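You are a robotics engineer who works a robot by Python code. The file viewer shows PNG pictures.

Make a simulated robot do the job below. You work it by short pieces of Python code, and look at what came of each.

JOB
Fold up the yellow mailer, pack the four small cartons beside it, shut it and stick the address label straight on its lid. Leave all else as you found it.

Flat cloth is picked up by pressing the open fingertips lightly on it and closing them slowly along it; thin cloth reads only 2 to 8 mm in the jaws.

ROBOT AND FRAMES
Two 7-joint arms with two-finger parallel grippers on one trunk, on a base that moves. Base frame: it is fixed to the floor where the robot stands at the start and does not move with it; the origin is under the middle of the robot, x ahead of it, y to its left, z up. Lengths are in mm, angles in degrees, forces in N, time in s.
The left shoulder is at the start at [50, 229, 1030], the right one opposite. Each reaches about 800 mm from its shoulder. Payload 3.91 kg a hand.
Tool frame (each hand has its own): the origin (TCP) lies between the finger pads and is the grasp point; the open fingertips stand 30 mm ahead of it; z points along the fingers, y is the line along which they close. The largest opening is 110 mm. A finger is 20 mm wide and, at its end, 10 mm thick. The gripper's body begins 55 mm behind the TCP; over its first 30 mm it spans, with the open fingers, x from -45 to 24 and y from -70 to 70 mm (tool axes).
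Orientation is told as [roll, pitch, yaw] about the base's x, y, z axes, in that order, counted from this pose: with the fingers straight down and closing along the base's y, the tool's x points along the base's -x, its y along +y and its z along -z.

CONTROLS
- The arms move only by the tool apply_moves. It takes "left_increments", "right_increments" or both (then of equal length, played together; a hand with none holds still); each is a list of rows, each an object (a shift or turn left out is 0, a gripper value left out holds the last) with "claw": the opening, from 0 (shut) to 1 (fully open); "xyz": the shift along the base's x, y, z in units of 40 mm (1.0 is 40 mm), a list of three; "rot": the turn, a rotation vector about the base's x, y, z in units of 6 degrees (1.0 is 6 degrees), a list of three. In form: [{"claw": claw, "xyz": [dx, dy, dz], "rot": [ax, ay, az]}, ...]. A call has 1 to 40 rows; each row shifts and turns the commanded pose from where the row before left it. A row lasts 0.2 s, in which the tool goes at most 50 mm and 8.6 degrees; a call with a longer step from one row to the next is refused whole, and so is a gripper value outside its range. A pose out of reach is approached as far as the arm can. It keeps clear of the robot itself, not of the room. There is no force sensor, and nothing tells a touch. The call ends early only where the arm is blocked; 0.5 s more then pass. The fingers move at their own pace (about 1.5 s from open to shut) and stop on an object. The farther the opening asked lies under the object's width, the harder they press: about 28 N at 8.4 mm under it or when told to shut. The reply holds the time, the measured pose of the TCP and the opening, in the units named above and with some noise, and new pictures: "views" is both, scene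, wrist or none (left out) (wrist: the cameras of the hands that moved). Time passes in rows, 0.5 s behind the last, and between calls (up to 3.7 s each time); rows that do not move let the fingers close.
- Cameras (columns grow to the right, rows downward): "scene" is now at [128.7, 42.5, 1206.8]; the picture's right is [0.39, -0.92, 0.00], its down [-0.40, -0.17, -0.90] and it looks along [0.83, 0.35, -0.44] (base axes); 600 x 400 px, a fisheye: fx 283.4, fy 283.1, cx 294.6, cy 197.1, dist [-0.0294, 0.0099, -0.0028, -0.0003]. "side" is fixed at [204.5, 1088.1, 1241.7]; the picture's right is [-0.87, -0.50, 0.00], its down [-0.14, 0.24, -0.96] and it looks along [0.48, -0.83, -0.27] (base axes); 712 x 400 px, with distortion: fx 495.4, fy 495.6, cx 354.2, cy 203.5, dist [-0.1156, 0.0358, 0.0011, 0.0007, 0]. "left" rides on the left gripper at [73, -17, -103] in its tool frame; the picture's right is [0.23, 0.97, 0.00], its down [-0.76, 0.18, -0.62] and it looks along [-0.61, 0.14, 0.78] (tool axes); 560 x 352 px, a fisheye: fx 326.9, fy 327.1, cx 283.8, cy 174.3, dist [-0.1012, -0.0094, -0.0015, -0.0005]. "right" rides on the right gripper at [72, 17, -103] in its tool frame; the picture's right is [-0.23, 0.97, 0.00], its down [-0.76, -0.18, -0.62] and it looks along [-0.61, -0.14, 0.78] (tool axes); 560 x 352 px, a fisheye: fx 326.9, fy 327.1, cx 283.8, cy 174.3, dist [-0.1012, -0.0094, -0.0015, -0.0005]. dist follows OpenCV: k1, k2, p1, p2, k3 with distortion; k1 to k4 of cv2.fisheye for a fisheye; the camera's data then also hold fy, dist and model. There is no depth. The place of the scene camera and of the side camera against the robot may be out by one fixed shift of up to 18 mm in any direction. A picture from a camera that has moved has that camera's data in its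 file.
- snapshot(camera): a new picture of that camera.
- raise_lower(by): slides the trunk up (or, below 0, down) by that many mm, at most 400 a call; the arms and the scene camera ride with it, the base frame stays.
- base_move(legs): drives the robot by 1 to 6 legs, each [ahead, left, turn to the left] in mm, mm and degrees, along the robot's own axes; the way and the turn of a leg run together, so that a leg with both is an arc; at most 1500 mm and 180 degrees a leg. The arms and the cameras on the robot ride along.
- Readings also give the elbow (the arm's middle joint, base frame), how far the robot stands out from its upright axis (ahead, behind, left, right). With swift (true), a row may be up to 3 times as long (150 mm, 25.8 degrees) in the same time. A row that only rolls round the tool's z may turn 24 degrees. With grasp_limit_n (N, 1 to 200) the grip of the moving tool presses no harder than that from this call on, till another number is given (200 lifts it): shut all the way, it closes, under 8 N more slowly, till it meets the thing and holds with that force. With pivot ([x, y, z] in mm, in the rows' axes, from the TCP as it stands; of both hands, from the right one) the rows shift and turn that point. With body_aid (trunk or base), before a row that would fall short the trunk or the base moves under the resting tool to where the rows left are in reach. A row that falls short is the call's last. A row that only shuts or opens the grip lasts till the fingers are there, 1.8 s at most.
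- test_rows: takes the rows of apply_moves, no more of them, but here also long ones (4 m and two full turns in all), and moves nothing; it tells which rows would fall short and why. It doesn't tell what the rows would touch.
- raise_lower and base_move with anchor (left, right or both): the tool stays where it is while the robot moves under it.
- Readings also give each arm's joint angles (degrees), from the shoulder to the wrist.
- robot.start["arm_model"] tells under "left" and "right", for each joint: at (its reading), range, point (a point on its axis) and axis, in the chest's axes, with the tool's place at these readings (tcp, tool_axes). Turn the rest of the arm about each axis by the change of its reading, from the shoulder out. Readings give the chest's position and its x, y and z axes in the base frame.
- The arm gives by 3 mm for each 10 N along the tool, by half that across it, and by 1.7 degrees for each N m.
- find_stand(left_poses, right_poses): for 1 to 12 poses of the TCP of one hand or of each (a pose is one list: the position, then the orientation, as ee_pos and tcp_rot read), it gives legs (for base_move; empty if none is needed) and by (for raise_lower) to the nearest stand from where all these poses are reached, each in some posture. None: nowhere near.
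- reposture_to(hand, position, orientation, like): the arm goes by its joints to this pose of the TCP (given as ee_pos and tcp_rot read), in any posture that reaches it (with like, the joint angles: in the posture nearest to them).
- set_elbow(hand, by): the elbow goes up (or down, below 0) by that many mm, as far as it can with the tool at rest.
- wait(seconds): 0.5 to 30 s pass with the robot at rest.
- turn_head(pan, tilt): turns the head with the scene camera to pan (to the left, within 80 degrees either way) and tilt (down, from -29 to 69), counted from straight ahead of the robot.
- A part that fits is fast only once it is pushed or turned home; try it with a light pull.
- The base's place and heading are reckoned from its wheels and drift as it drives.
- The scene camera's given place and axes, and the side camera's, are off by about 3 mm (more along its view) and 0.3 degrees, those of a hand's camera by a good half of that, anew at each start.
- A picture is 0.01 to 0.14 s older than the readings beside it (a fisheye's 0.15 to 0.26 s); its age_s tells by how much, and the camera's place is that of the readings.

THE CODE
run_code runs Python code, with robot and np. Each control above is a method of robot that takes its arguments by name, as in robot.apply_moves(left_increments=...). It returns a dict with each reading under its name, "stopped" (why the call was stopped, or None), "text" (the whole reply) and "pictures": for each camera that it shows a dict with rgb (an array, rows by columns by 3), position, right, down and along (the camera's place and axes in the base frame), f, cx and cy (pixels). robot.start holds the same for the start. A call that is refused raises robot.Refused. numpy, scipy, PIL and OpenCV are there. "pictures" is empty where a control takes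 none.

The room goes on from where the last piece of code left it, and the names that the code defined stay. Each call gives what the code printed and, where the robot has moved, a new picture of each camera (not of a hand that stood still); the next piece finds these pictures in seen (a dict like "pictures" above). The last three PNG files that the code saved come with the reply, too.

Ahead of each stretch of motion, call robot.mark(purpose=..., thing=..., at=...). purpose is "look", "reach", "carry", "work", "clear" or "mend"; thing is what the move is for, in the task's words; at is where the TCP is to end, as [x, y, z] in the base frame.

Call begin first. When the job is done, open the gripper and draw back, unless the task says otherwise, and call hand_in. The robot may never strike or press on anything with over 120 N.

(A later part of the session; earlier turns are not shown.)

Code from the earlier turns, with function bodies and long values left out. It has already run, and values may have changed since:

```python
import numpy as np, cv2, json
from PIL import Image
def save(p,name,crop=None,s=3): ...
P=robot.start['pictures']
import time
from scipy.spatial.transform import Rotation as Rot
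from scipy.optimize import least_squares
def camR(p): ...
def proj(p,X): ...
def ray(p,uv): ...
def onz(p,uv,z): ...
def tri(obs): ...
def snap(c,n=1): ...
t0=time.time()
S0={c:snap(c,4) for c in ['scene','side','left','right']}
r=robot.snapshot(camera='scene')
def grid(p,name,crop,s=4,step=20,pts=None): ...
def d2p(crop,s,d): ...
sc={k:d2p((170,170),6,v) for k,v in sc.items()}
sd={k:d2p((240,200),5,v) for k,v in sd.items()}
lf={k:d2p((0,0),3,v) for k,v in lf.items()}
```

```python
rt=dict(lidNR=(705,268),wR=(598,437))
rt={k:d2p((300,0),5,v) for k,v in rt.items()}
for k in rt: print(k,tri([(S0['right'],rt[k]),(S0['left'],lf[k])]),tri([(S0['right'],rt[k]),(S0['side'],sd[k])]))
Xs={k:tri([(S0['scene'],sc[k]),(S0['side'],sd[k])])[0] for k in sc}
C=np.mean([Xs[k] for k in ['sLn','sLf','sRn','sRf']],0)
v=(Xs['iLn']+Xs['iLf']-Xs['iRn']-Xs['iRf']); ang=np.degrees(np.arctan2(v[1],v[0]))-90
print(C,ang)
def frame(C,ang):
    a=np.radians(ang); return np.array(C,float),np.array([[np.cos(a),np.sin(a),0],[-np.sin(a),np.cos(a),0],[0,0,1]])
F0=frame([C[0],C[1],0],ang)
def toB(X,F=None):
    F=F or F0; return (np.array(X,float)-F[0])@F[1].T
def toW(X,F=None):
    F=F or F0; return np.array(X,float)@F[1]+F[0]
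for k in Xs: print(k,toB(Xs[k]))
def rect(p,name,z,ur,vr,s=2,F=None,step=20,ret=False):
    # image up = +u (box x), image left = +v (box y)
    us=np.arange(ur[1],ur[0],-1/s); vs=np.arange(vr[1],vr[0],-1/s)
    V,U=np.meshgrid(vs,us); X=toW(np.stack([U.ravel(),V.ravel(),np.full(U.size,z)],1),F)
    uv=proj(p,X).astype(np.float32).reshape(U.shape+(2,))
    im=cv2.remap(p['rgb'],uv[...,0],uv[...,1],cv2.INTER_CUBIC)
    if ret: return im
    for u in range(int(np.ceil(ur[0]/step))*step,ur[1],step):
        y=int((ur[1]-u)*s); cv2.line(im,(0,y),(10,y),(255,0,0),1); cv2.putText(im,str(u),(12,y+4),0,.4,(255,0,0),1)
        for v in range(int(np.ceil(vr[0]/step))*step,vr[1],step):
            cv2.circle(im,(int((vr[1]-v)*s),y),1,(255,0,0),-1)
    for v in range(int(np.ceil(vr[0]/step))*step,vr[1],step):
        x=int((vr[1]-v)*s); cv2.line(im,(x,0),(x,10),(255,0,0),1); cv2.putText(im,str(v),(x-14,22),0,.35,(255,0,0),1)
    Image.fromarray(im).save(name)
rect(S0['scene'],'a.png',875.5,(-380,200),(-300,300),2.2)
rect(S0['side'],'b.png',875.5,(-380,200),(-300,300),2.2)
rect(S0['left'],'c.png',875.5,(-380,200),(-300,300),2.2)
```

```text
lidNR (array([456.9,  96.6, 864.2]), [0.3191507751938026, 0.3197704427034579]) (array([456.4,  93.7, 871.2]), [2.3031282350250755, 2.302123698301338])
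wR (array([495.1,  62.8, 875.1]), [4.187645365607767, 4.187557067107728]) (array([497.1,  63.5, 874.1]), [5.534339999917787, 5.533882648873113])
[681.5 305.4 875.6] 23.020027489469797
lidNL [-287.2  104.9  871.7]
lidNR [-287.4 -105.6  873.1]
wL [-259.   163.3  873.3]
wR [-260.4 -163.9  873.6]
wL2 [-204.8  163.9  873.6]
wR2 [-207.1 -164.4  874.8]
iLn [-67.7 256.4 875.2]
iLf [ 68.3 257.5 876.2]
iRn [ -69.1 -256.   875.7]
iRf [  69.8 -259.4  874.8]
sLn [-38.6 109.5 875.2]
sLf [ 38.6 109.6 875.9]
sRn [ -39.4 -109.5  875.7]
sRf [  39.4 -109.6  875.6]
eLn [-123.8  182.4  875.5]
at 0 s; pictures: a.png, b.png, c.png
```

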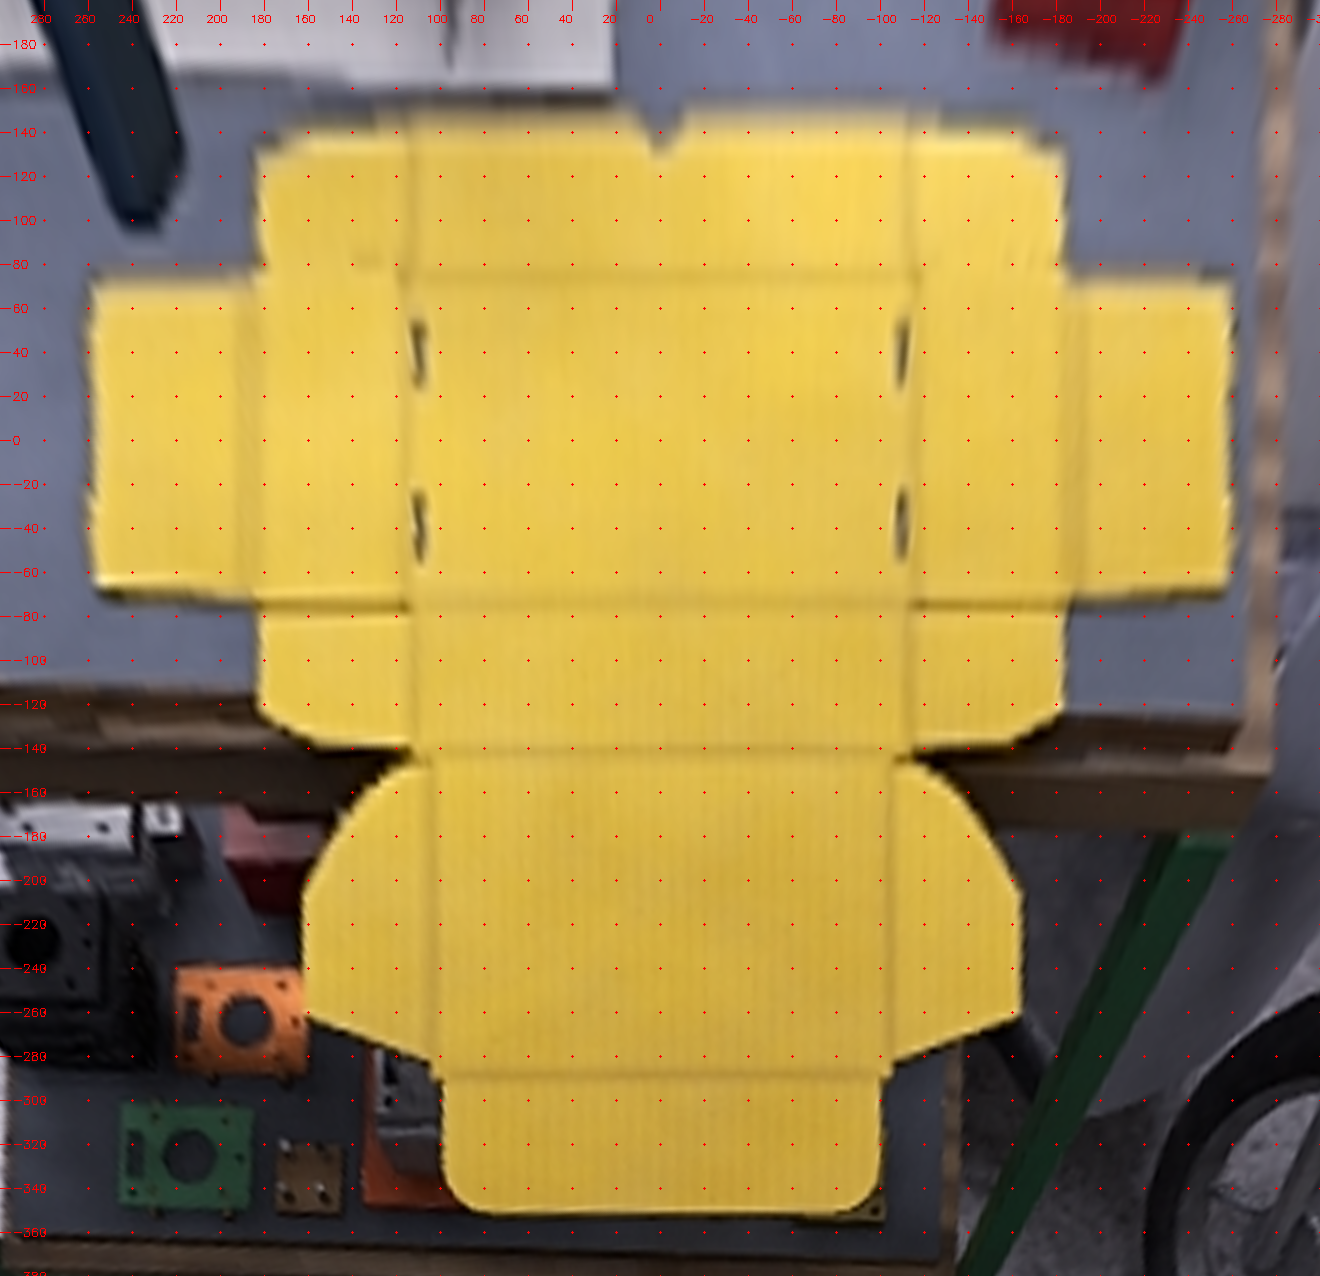

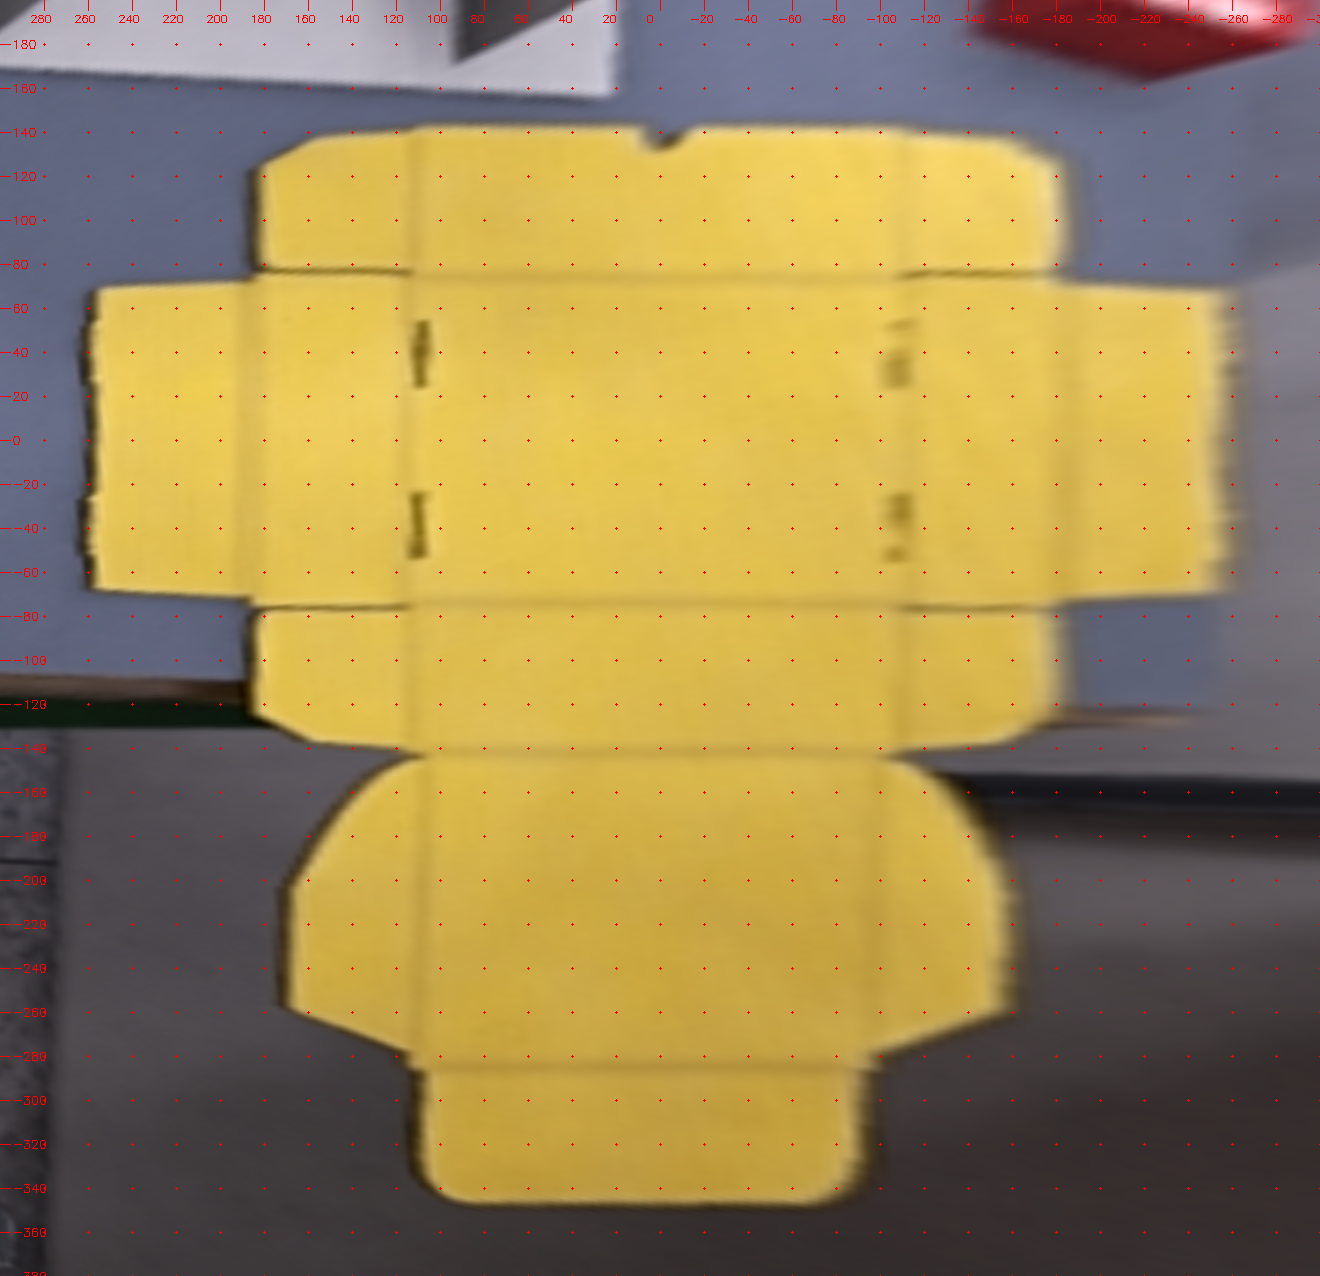

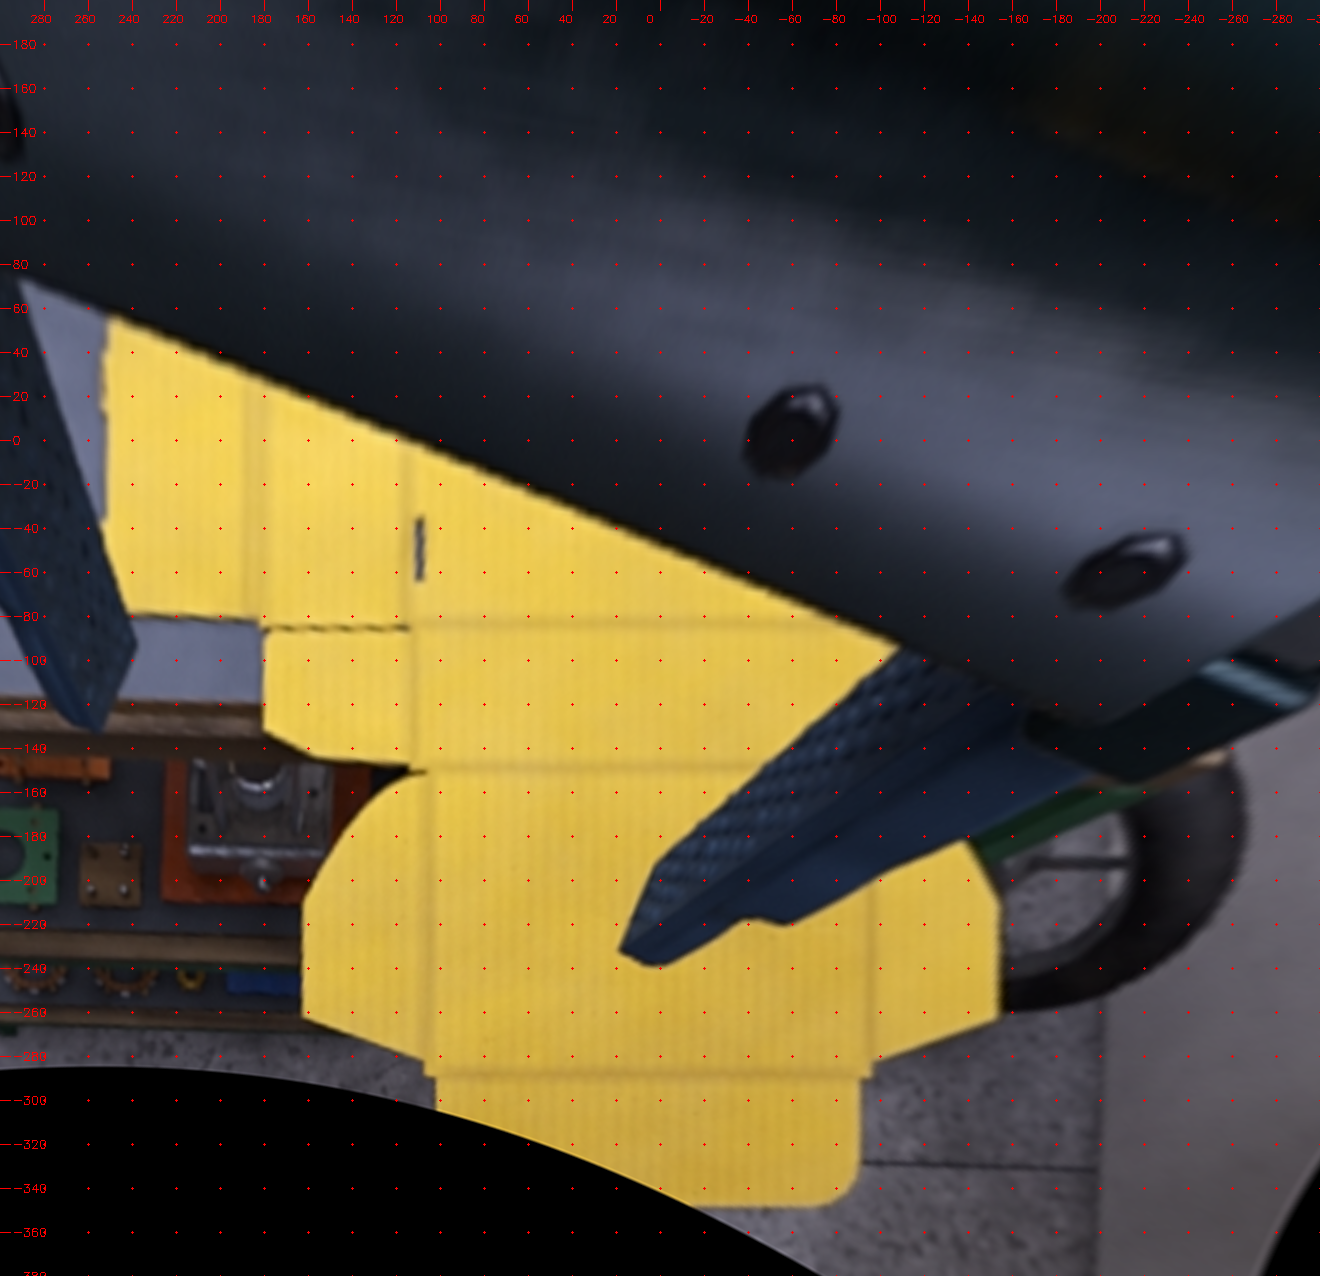

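```python
grid(S0['scene'],'a.png',(315,135,385,195),16,10)
grid(S0['side'],'b.png',(200,170,300,240),12,10)
grid(S0['side'],'c.png',(0,120,280,400),5,20)
```

```text
at 0 s; pictures: a.png, b.png, c.png
```

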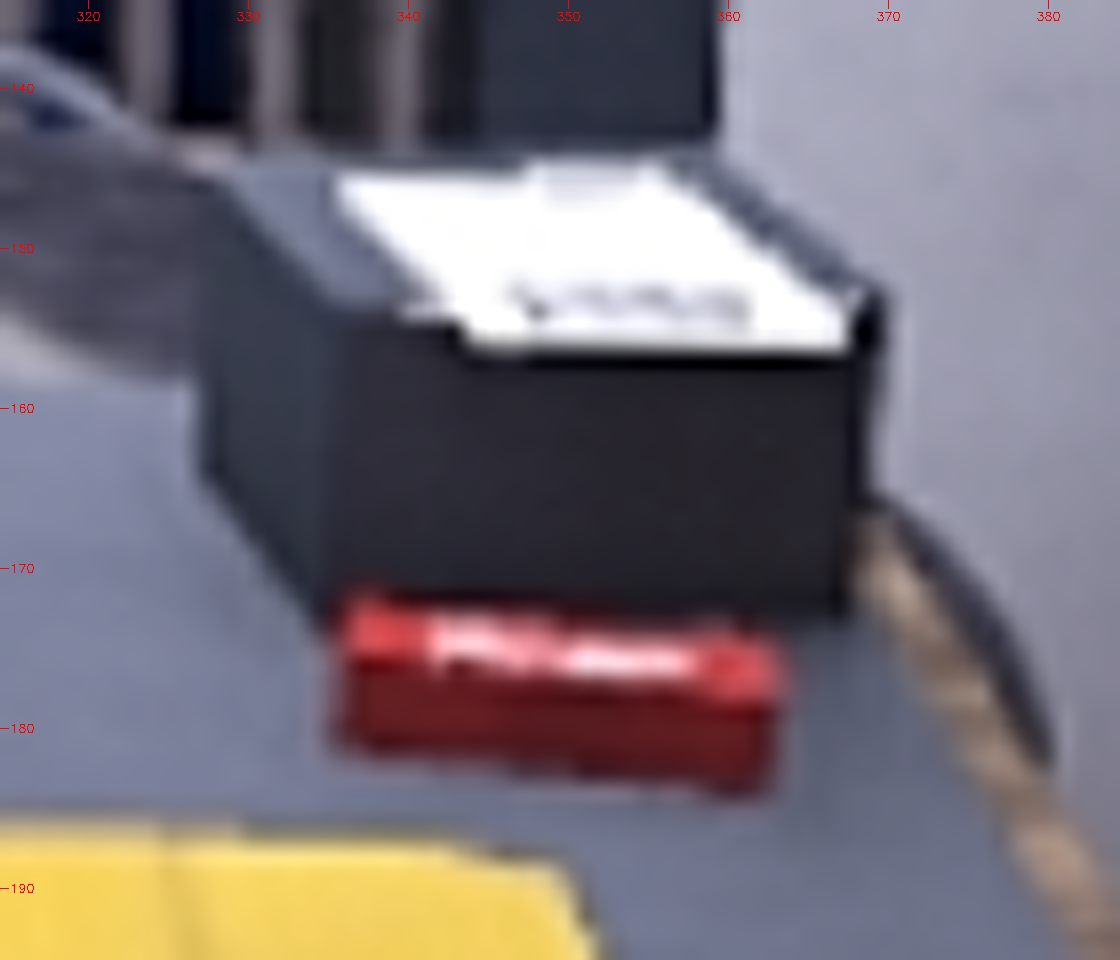

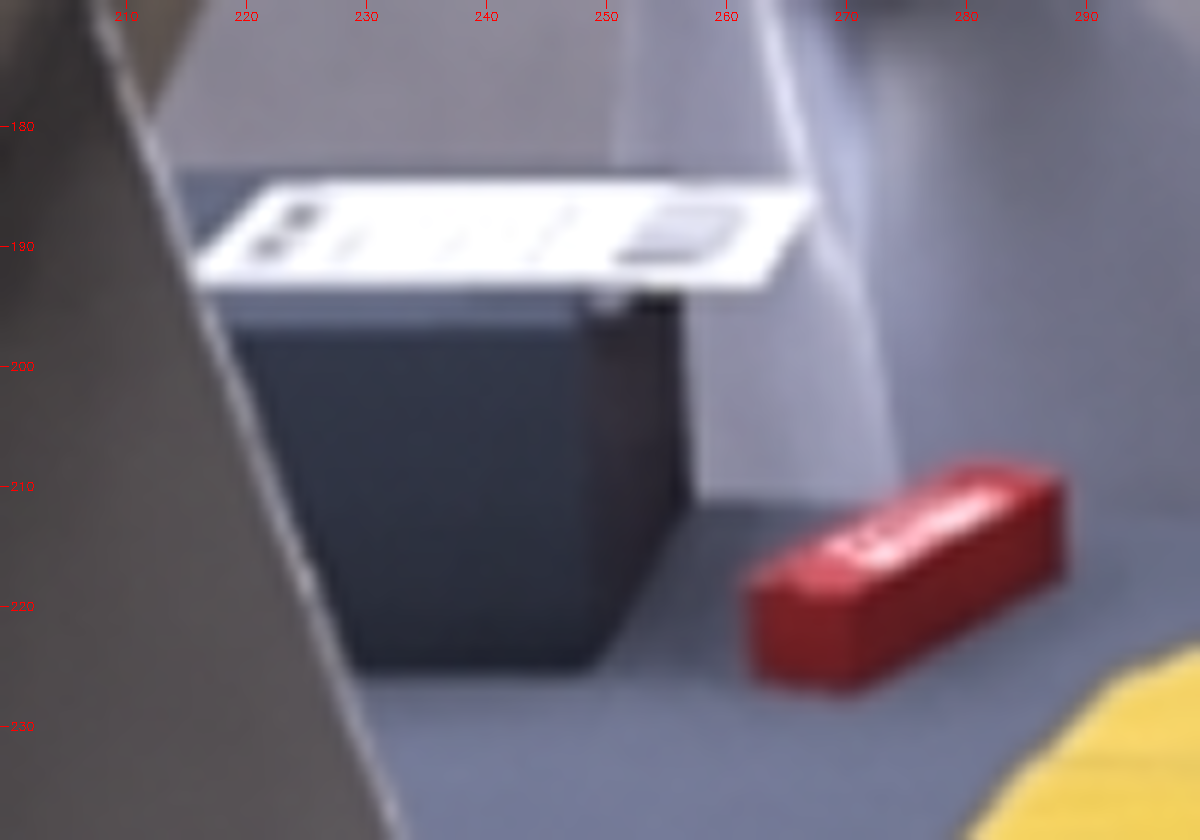

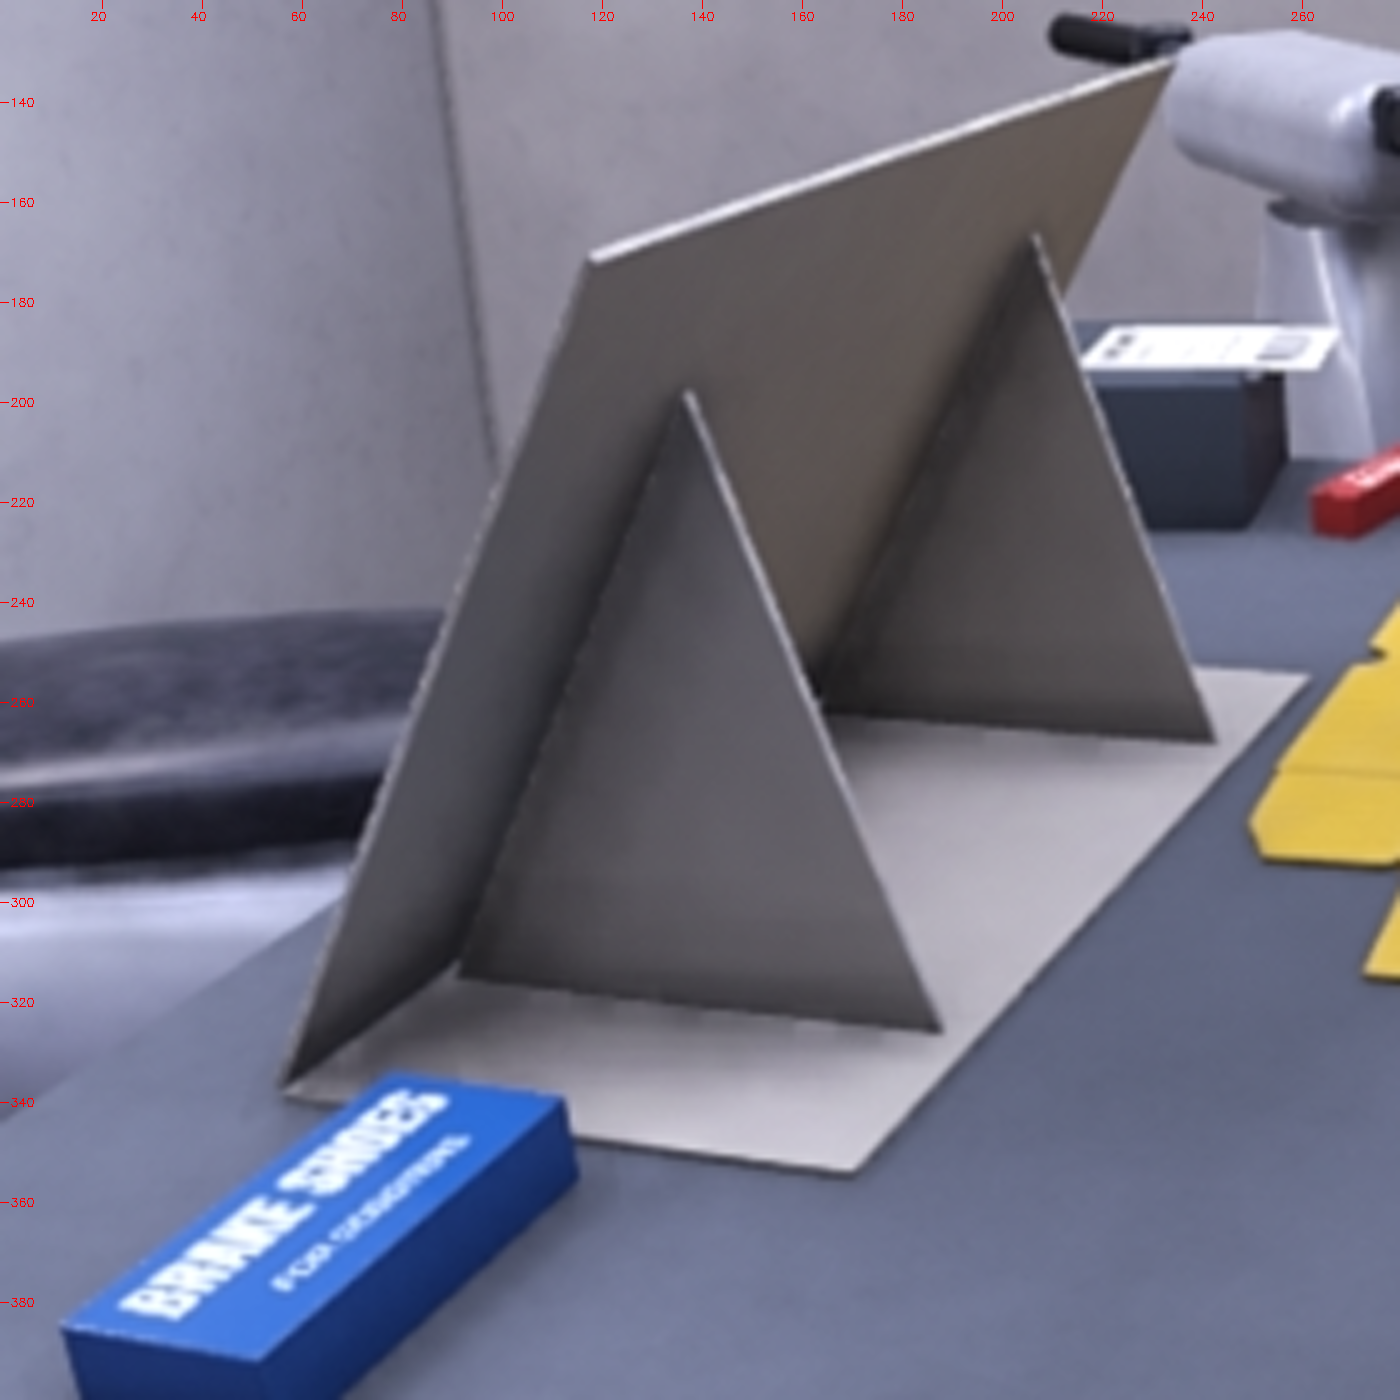

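```python
grid(S0['scene'],'a.png',(70,150,200,240),10,10)
grid(S0['side'],'b.png',(440,0,712,400),3,20)
grid(S0['scene'],'c.png',(0,0,600,400),2,20)
```

```text
at 0 s; pictures: a.png, b.png, c.png
```

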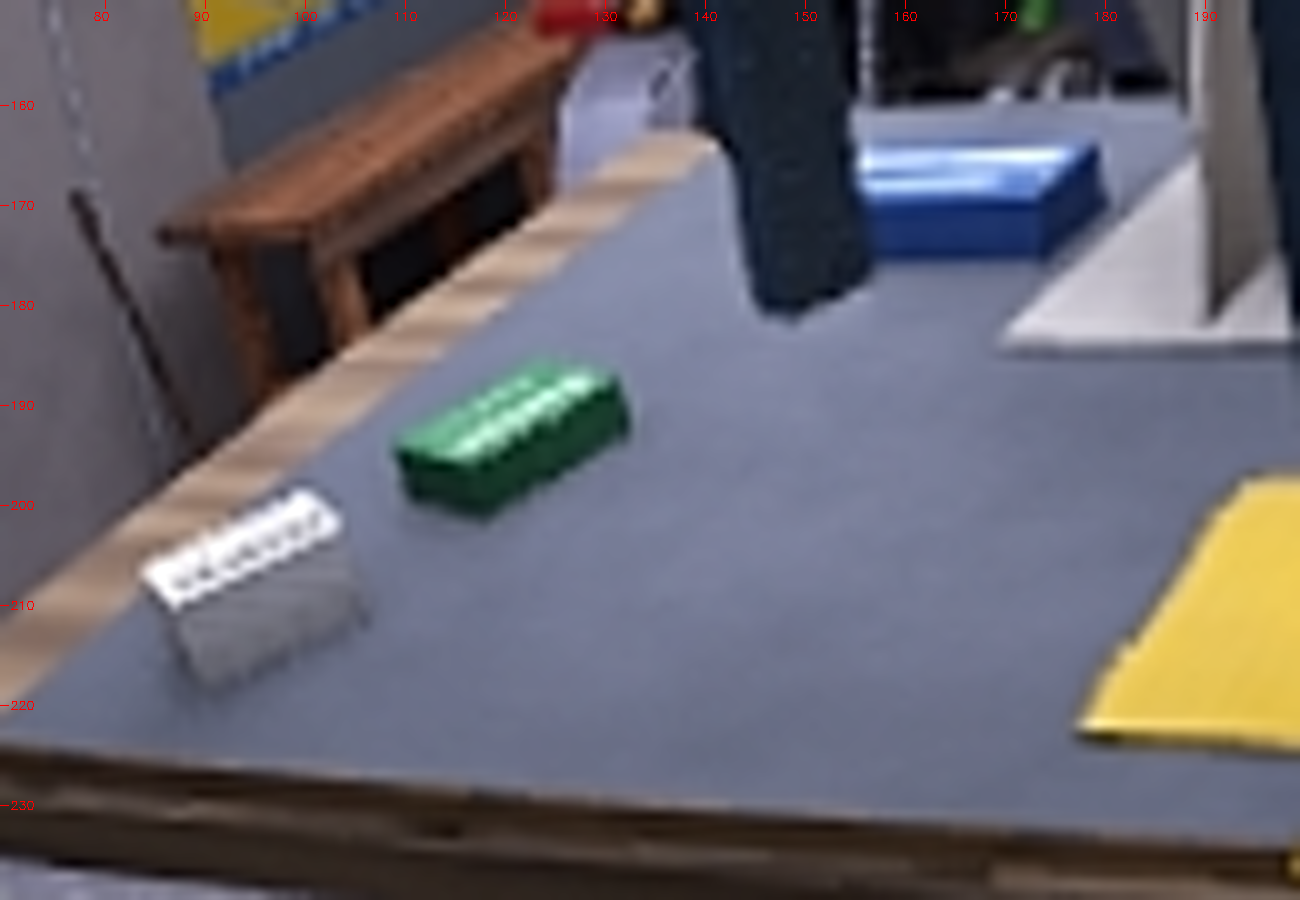

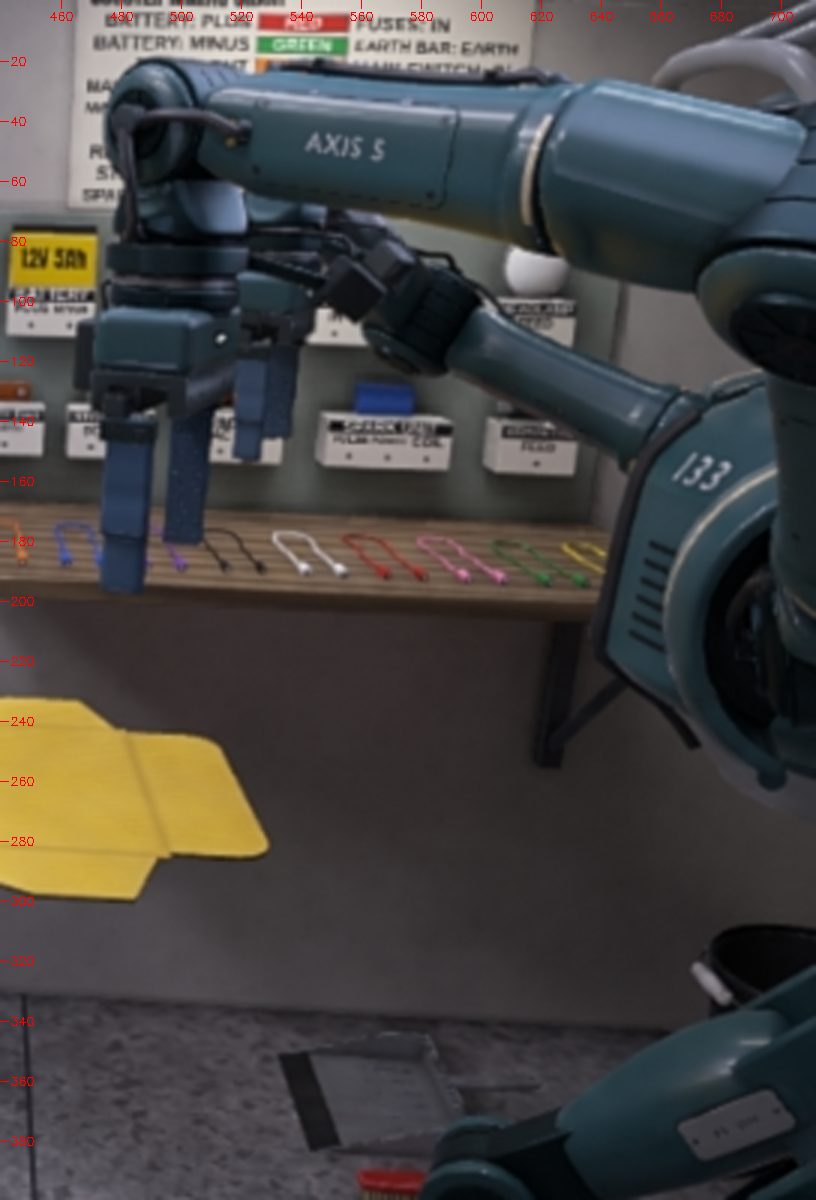

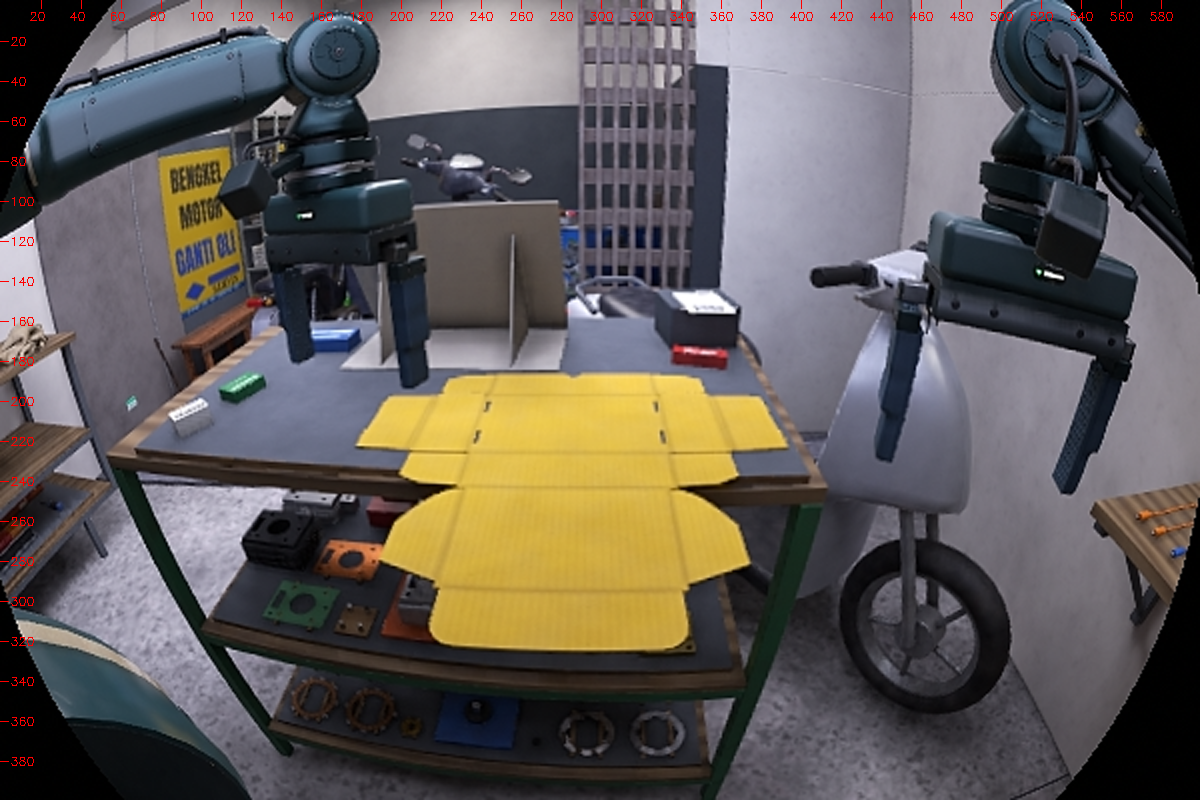

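```python
Sc,Sd,Lf=S0['scene'],S0['side'],S0['left']
def T(a,b): 
    X,e=tri([a,b]); return toB(X),round(e[0],1)
a=lambda d:(Sc,d2p((315,135),16,d)); b=lambda d:(Sd,d2p((200,170),12,d))
print('label nearL',T(a((466,347)),b((765,288))),'nearR',T(a((852,348)),b((818,188))))
print('label farL',T(a((330,178)),b((190,280))),'farR',T(a((660,170)),b((272,183))))
print('disp top NL',T(a((335,310)),b((585,328))),'bot NL',T(a((330,635)),b((592,670))),'bot NR',T(a((850,615)),b((695,503))))
print('red top NL',T(a((340,650)),b((850,592))),'NR',T(a((782,692)),b((1066,478))),'FL',T(a((352,598)),b((746,583))),'FR',T(a((772,635)),b((975,460))),'bot NL',T(a((335,752)),b((852,697))))
c=lambda d:(Sd,d2p((0,120),5,d)); e=lambda d:(Sc,d2p((70,150),10,d)); f=lambda d:(Sc,d2p((0,0),2,d))
print('blue NR top',T(e((1043,196)),c((567,1097))),'FR top',T(e((1097,146)),c((388,1072))),'NR bot',T(e((1045,257)),c((579,1180))))
print('sign base NL',T(e((998,342)),c((855,1172))),'NR',T(f((560,369)),c((1310,676))),'top R',T(f((558,201)),c((1175,62))), 'gusset R top',T(f((513,234)),c((1036,236))),'gus bot',T(f((511,366)),c((1216,741))))
print('blue top', toB(onz(Sd,[c(d)[1] for d in [(62,1326),(258,1360),(567,1097),(388,1072)]],898)))
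print('sign far L', toB(onz(Sd,[c((282,1090))[1]],875)))
print('green bottom',toB(onz(Sc,[e(d)[1] for d in [(410,500),(485,520),(632,432)]],872.5)))
print('white bottom',toB(onz(Sc,[e(d)[1] for d in [(180,665),(210,697),(372,620)]],872.5)))
print('mat corners',toB(onz(Sc,[f(d)[1] for d in [(135,451),(809,474),(280,323)]],872.5)))
print('table corners',toB(onz(Sc,[f(d)[1] for d in [(106,455),(827,488)]],862)))
print('cams',toB(Sc['position']),toB(Sd['position']),'robot',toB([0,0,0]))
# robot body from side camera, on the plane y=0
def ony(p,uv,y):
    r=ray(p,uv); t=(y-p['position'][1])/r[:,1]; return p['position']+r*t[:,None]
g=lambda d:d2p((440,0),3,d)
for y in (0,80): print(y,ony(Sd,[g(d) for d in [(592,650),(630,460),(700,745),(420,1190),(560,1105),(700,1020)]],y))
```

```text
label nearL (array([ 208.2, -173.7,  948.7]), 1.0) nearR (array([ 220.7, -253.9,  947.6]), 0.2)
label farL (array([ 321.6, -162.3,  950.4]), 1.4) farR (array([ 333.8, -237.4,  951. ]), 1.1)
disp top NL (array([ 237.8, -152.3,  946.1]), 1.5) bot NL (array([ 241.8, -155.4,  875.7]), 1.5) bot NR (array([ 256.4, -268.5,  875.7]), 1.9)
red top NL (array([ 186.6, -149.3,  894.9]), 0.6) NR (array([ 164.5, -231.1,  895.2]), 1.4) FL (array([ 209.2, -154.3,  895.6]), 1.9) FR (array([ 184.3, -233.1,  898.4]), 2.1) bot NL (array([ 187.3, -149.6,  873.5]), 0.6)
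blue NR top (array([247. , 392.5, 898.5]), 0.2) FR top (array([300.1, 392.5, 899.3]), 1.1) NR bot (array([245.9, 395.3, 875.7]), 0.8)
sign base NL (array([172.7, 381.5, 875.9]), 0.4) NR (array([157.4,  20.9, 876.3]), 1.7) top R (array([ 196.5,   21.5, 1119.8]), 1.3) gusset R top (array([ 226.3,   91.4, 1067.5]), 1.5) gus bot (array([170.3,  95.2, 877.7]), 0.0)
blue top [[307.9 503.5 898. ]
 [253.8 506.2 898. ]
 [247.2 392.2 898. ]
 [303.4 388.9 898. ]]
sign far L [[357.1 368.5 875. ]]
green bottom [[ 61.4 556.1 872.5]
 [ 48.  515.2 872.5]
 [111.4 494.2 872.5]]
white bottom [[-47.2 575.7 872.5]
 [-64.1 549.4 872.5]
 [-16.6 517.5 872.5]]
mat corners [[-103.5  621.4  872.5]
 [-119.7 -266.6  872.5]
 [ 442.4  655.7  872.5]]
table corners [[-105.5  699.4  862. ]
 [-133.5 -286.4  862. ]]
cams [-611.6  -25.8 1206.8] [-133.   906.9 1241.7] robot [-746.7  -14.6    0. ]
0 [[ 165.8    0.   950.7]
 [ 160.6    0.  1081.4]
 [  90.6    0.   895.8]
 [ 217.7    0.   500.2]
 [ 133.     0.   604. ]
 [  56.1    0.   696.4]]
80 [[ 168.7   80.   972.1]
 [ 163.8   80.  1093.2]
 [  99.    80.   921.3]
 [ 216.7   80.   554.8]
 [ 138.3   80.   650.9]
 [  67.    80.   736.5]]
at 0 s; pictures: none, as the robot has not moved
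```

```python
AM=robot.start['arm_model']
def fk(side,q,full=False):
    m=AM[side]; R=np.eye(3); t=np.zeros(3); pts=[];axs=[]
    for i in range(7):
        a=np.array(m['axis'][i]); a=a/np.linalg.norm(a); p=np.array(m['point'][i])
        pts.append(R@p+t); axs.append(R@a)
        Ri=Rot.from_rotvec(a*np.radians(q[i]-m['at'][i])).as_matrix()
        t=t+R@(p-Ri@p); R=R@Ri
    P=R@np.array(m['tcp'])+t; Rt=R@np.array(m['tool_axes']).T
    return (P,Rt,np.array(pts),np.array(axs)) if full else (P,Rt)
R0=np.diag([-1.,1,-1])
def ori(roll=0,pitch=0,yaw=0): return Rot.from_euler('xyz',[roll,pitch,yaw],degrees=True).as_matrix()@R0
def rpy(R): return Rot.from_matrix(R@R0.T).as_euler('xyz',degrees=True)
def ik(side,P,R,q0,w=0.02,ez=None):
    rg=np.array(AM[side]['range']); q0=np.clip(np.array(q0,float),rg[:,0]+.01,rg[:,1]-.01)
    def f(q):
        p,r,pts,_=fk(side,q,True)
        e=[p-P,200*Rot.from_matrix(r@R.T).as_rotvec(),w*(q-q0)]
        if ez is not None: e.append([0.1*(pts[3,2]-ez)])
        return np.concatenate(e)
    s=least_squares(f,q0,bounds=(rg[:,0],rg[:,1])); e=f(s.x)
    return s.x,np.linalg.norm(e[:6])
for side in ('left','right'):
    p,r,pts,ax=fk(side,AM[side]['at'],True)
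    print(side,np.linalg.norm(pts[3]-pts[1]),np.linalg.norm(pts[5]-pts[3]))
    for q4 in (2,20,40): 
        q=np.array(AM[side]['at']); q[3]=q4; pts=fk(side,q,True)[2]; print(q4,np.linalg.norm(pts[5]-pts[1]))
def sols(side,P,R,n=40,ez=None,seed=0):
    rg=np.array(AM[side]['range']); rs=np.random.RandomState(seed); out=[]
    for i in range(n):
        q,e=ik(side,P,R,rs.uniform(rg[:,0],rg[:,1]),w=0.001,ez=ez)
        if e<1 and not any(np.abs(q-o).max()<12 for o in out): out.append(q)
    return out
ch=np.array([-480,0,1180.])
for side,P,R in [('right',[90,-70,895],ori(0,0,90)),('right',[0,-130,920],ori(0,0,0)),('left',[-20,60,895],ori(0,0,-90))]:
    for ez in (-80,40):
        print(side,P,ez)
        for q in sols(side,np.array(P)-ch,R,16,ez): print('  ',q,fk(side,q,True)[2][3]+ch)
```

```text
left 310.60225369433493 300.6557167259588
2 610.5529113788701
20 607.6287874555005
40 586.8523490967107
right 310.6620672048649 300.67823333257763
2 610.6363671208538
20 607.7078512020207
40 586.9242913817225
right [90, -70, 895] -80
   [  74.2   11.5  -79.1   58.4 -107.1   88.3  135.8] [-132.8 -271.4 1100. ]
   [ 74.2  11.5 -79.2  58.4  72.9 -88.2 -44.2] [-132.8 -271.4 1100. ]
right [90, -70, 895] 40
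   [  99.9    3.8 -133.7   58.4  -55.2   61.1  131.4] [-122.  -235.1 1220. ]
   [  99.9    3.8 -133.8   58.5  124.7  -61.1  -48.6] [-122.  -235.2 1220. ]
right [0, -130, 920] -80
   [  72.1   32.3  -78.1   93.6 -105.    92.9 -120.6] [-169.5 -378.1 1100. ]
   [ 72.1  32.3 -78.2  93.6  75.1 -92.9  59.4] [-169.5 -378.2 1100. ]
right [0, -130, 920] 40
   [ 100.1   29.1 -116.7   93.6  -82.    68.  -119.1] [-153.2 -364.2 1220. ]
   [ 100.1   29.1 -116.7   93.6   98.   -67.9   60.9] [-153.2 -364.2 1220. ]
left [-20, 60, 895] -80
   [  73.9   23.   -86.    91.8 -104.9   88.1  158.5] [-148.   331.7 1100. ]
   [ 73.9  23.  -86.   91.7  75.1 -88.1 -21.5] [-148.   331.7 1100. ]
left [-20, 60, 895] 40
   [  99.5   17.3 -120.3   91.8  -80.6   62.6  159.7] [-131.4  304.5 1220. ]
   [  99.5   17.3 -120.3   91.7   99.4  -62.6  -20.3] [-131.4  304.5 1220. ]
at 0 s; pictures: none, as the robot has not moved
```

```python
def show(r,keys=None):
    print('\n'.join(l for l in r['text'].split('\n') if not l.startswith(('chest axes','trunk travel'))))
tgt=toW([-480,0,0]); print(tgt)
robot.mark(purpose='reach',thing='yellow mailer',at=[float(x) for x in toW([-5,55,1000])])
r=robot.raise_lower(by=150); show(r)
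r=robot.base_move(legs=[[260,72,23]]); show(r)
r=robot.turn_head(pan=0,tilt=50); show(r)
```

```text
[239.8 117.7   0. ]
t: 2.5
left_ee_pos: [387.4, 341.7, 1223.9]
left_tcp_rot: [0.0, 0.0, 0.1]
left_width: 109.7
left_joint angles: [-14.4, 128.6, 32.8, 99.0, 129.2, -96.0, 27.4]
left_elbow: [117.4, 465.0, 1371.4]
right_ee_pos: [411.4, -69.7, 1225.8]
right_tcp_rot: [0.0, 0.0, -0.1]
right_width: 110.1
right_joint angles: [109.0, 21.8, -70.9, 90.1, -70.4, 115.0, -104.2]
right_elbow: [328.5, -326.6, 1280.2]
robot x, y, heading: [0.1, -4.1, 0.0]
stands out: [456.0, 295.0, 538.0, 394.0]
chest position: [-0.2, 0.4, 1179.9]
head pan, tilt: [23.1, 25.8]
t: 4.7
left_ee_pos: [469.3, 587.0, 1225.3]
left_tcp_rot: [-0.1, 0.0, 22.7]
left_width: 109.7
left_joint angles: [-14.3, 128.6, 32.8, 99.0, 129.2, -96.0, 27.3]
left_elbow: [171.3, 593.8, 1373.2]
right_ee_pos: [650.5, 215.2, 1226.6]
right_tcp_rot: [0.1, 0.0, 22.7]
right_width: 110.1
right_joint angles: [109.1, 21.7, -70.8, 90.1, -70.3, 115.1, -104.2]
right_elbow: [670.4, -55.9, 1282.7]
robot x, y, heading: [238.8, 118.0, 22.6]
stands out: [456.0, 295.0, 538.0, 394.0]
chest position: [244.3, 120.8, 1179.2]
head pan, tilt: [23.1, 25.8]
t: 6.0
left_ee_pos: [469.3, 587.1, 1225.5]
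left_tcp_rot: [-0.1, 0.0, 22.7]
left_width: 109.7
left_joint angles: [-14.3, 128.6, 32.8, 99.0, 129.2, -96.0, 27.3]
left_elbow: [172.5, 597.7, 1371.5]
right_ee_pos: [650.7, 215.3, 1226.8]
right_tcp_rot: [0.1, 0.0, 22.7]
right_width: 110.1
right_joint angles: [109.1, 21.8, -70.8, 90.1, -70.3, 115.1, -104.2]
right_elbow: [670.4, -55.9, 1282.7]
robot x, y, heading: [239.1, 118.2, 22.6]
stands out: [456.0, 295.0, 538.0, 394.0]
chest position: [244.4, 120.9, 1179.2]
head pan, tilt: [0.1, 49.9]
at 6 s; pictures: scene, right, left, side
```

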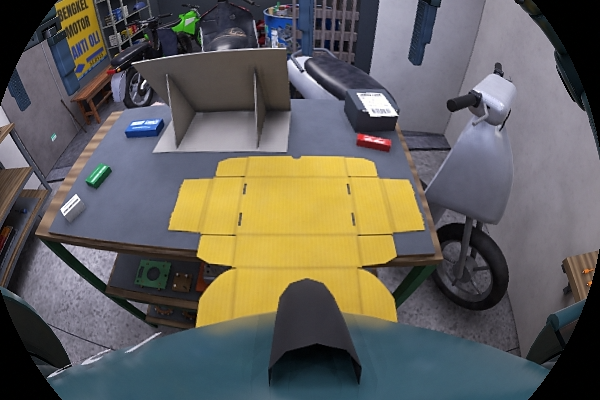

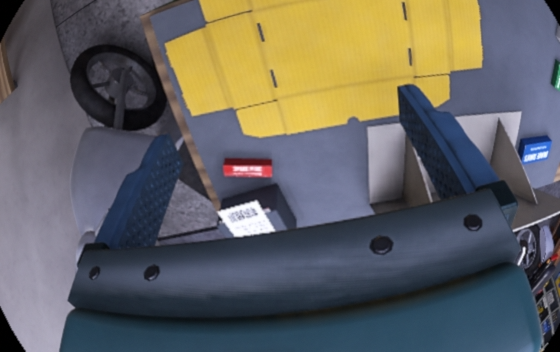

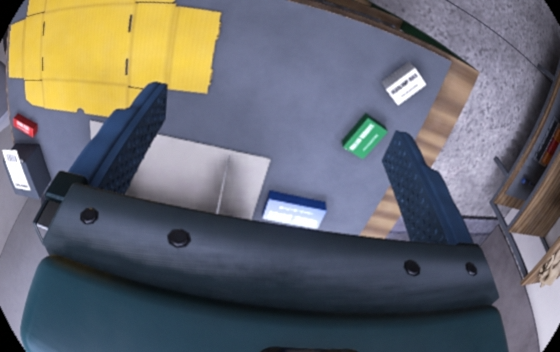

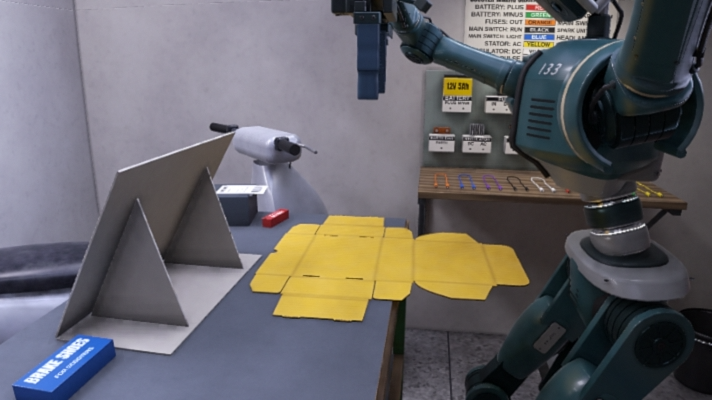

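```python
def snap(c,n=1):
    ps=[robot.snapshot(camera=c)['pictures'][c] for i in range(n)]
    p=dict(ps[-1])
    p['rgb']=np.clip(np.mean([q['rgb'].astype(float) for q in ps],0)+.5,0,255).astype(np.uint8)
    p['position']=np.mean([q['position'] for q in ps],0); p['psd']=np.std([q['position'] for q in ps],0)
    M=np.mean([camR(q) for q in ps],0); U,_,Vt=np.linalg.svd(M); M=U@Vt
    p['right'],p['down'],p['along']=M
    return p
S1={c:snap(c,5) for c in ['scene','side','left','right']}
for c in S1: print(c,S1[c]['position'],S1[c]['psd'],toB(S1[c]['position']))
rect(S1['right'],'a.png',866,(-160,200),(-300,300),2.6)
rect(S1['left'],'b.png',866,(-160,200),(-300,300),2.6)
rect(S1['scene'],'c.png',875.5,(-160,200),(-300,300),2.6)
```

```text
scene [ 352.6  166.9 1314.4] [0. 0. 0.] [-356.9    1.1 1314.4]
side [ 204.5 1088.1 1241.7] [0. 0. 0.] [-133.   906.9 1241.7]
left [ 410.   541.9 1328.4] [0. 0. 0.] [-157.4  323.8 1328.4]
right [ 576.5  202.3 1328.8] [0. 0. 0.] [-137.   -53.8 1328.8]
at 6 s; pictures: a.png, b.png, c.png
```

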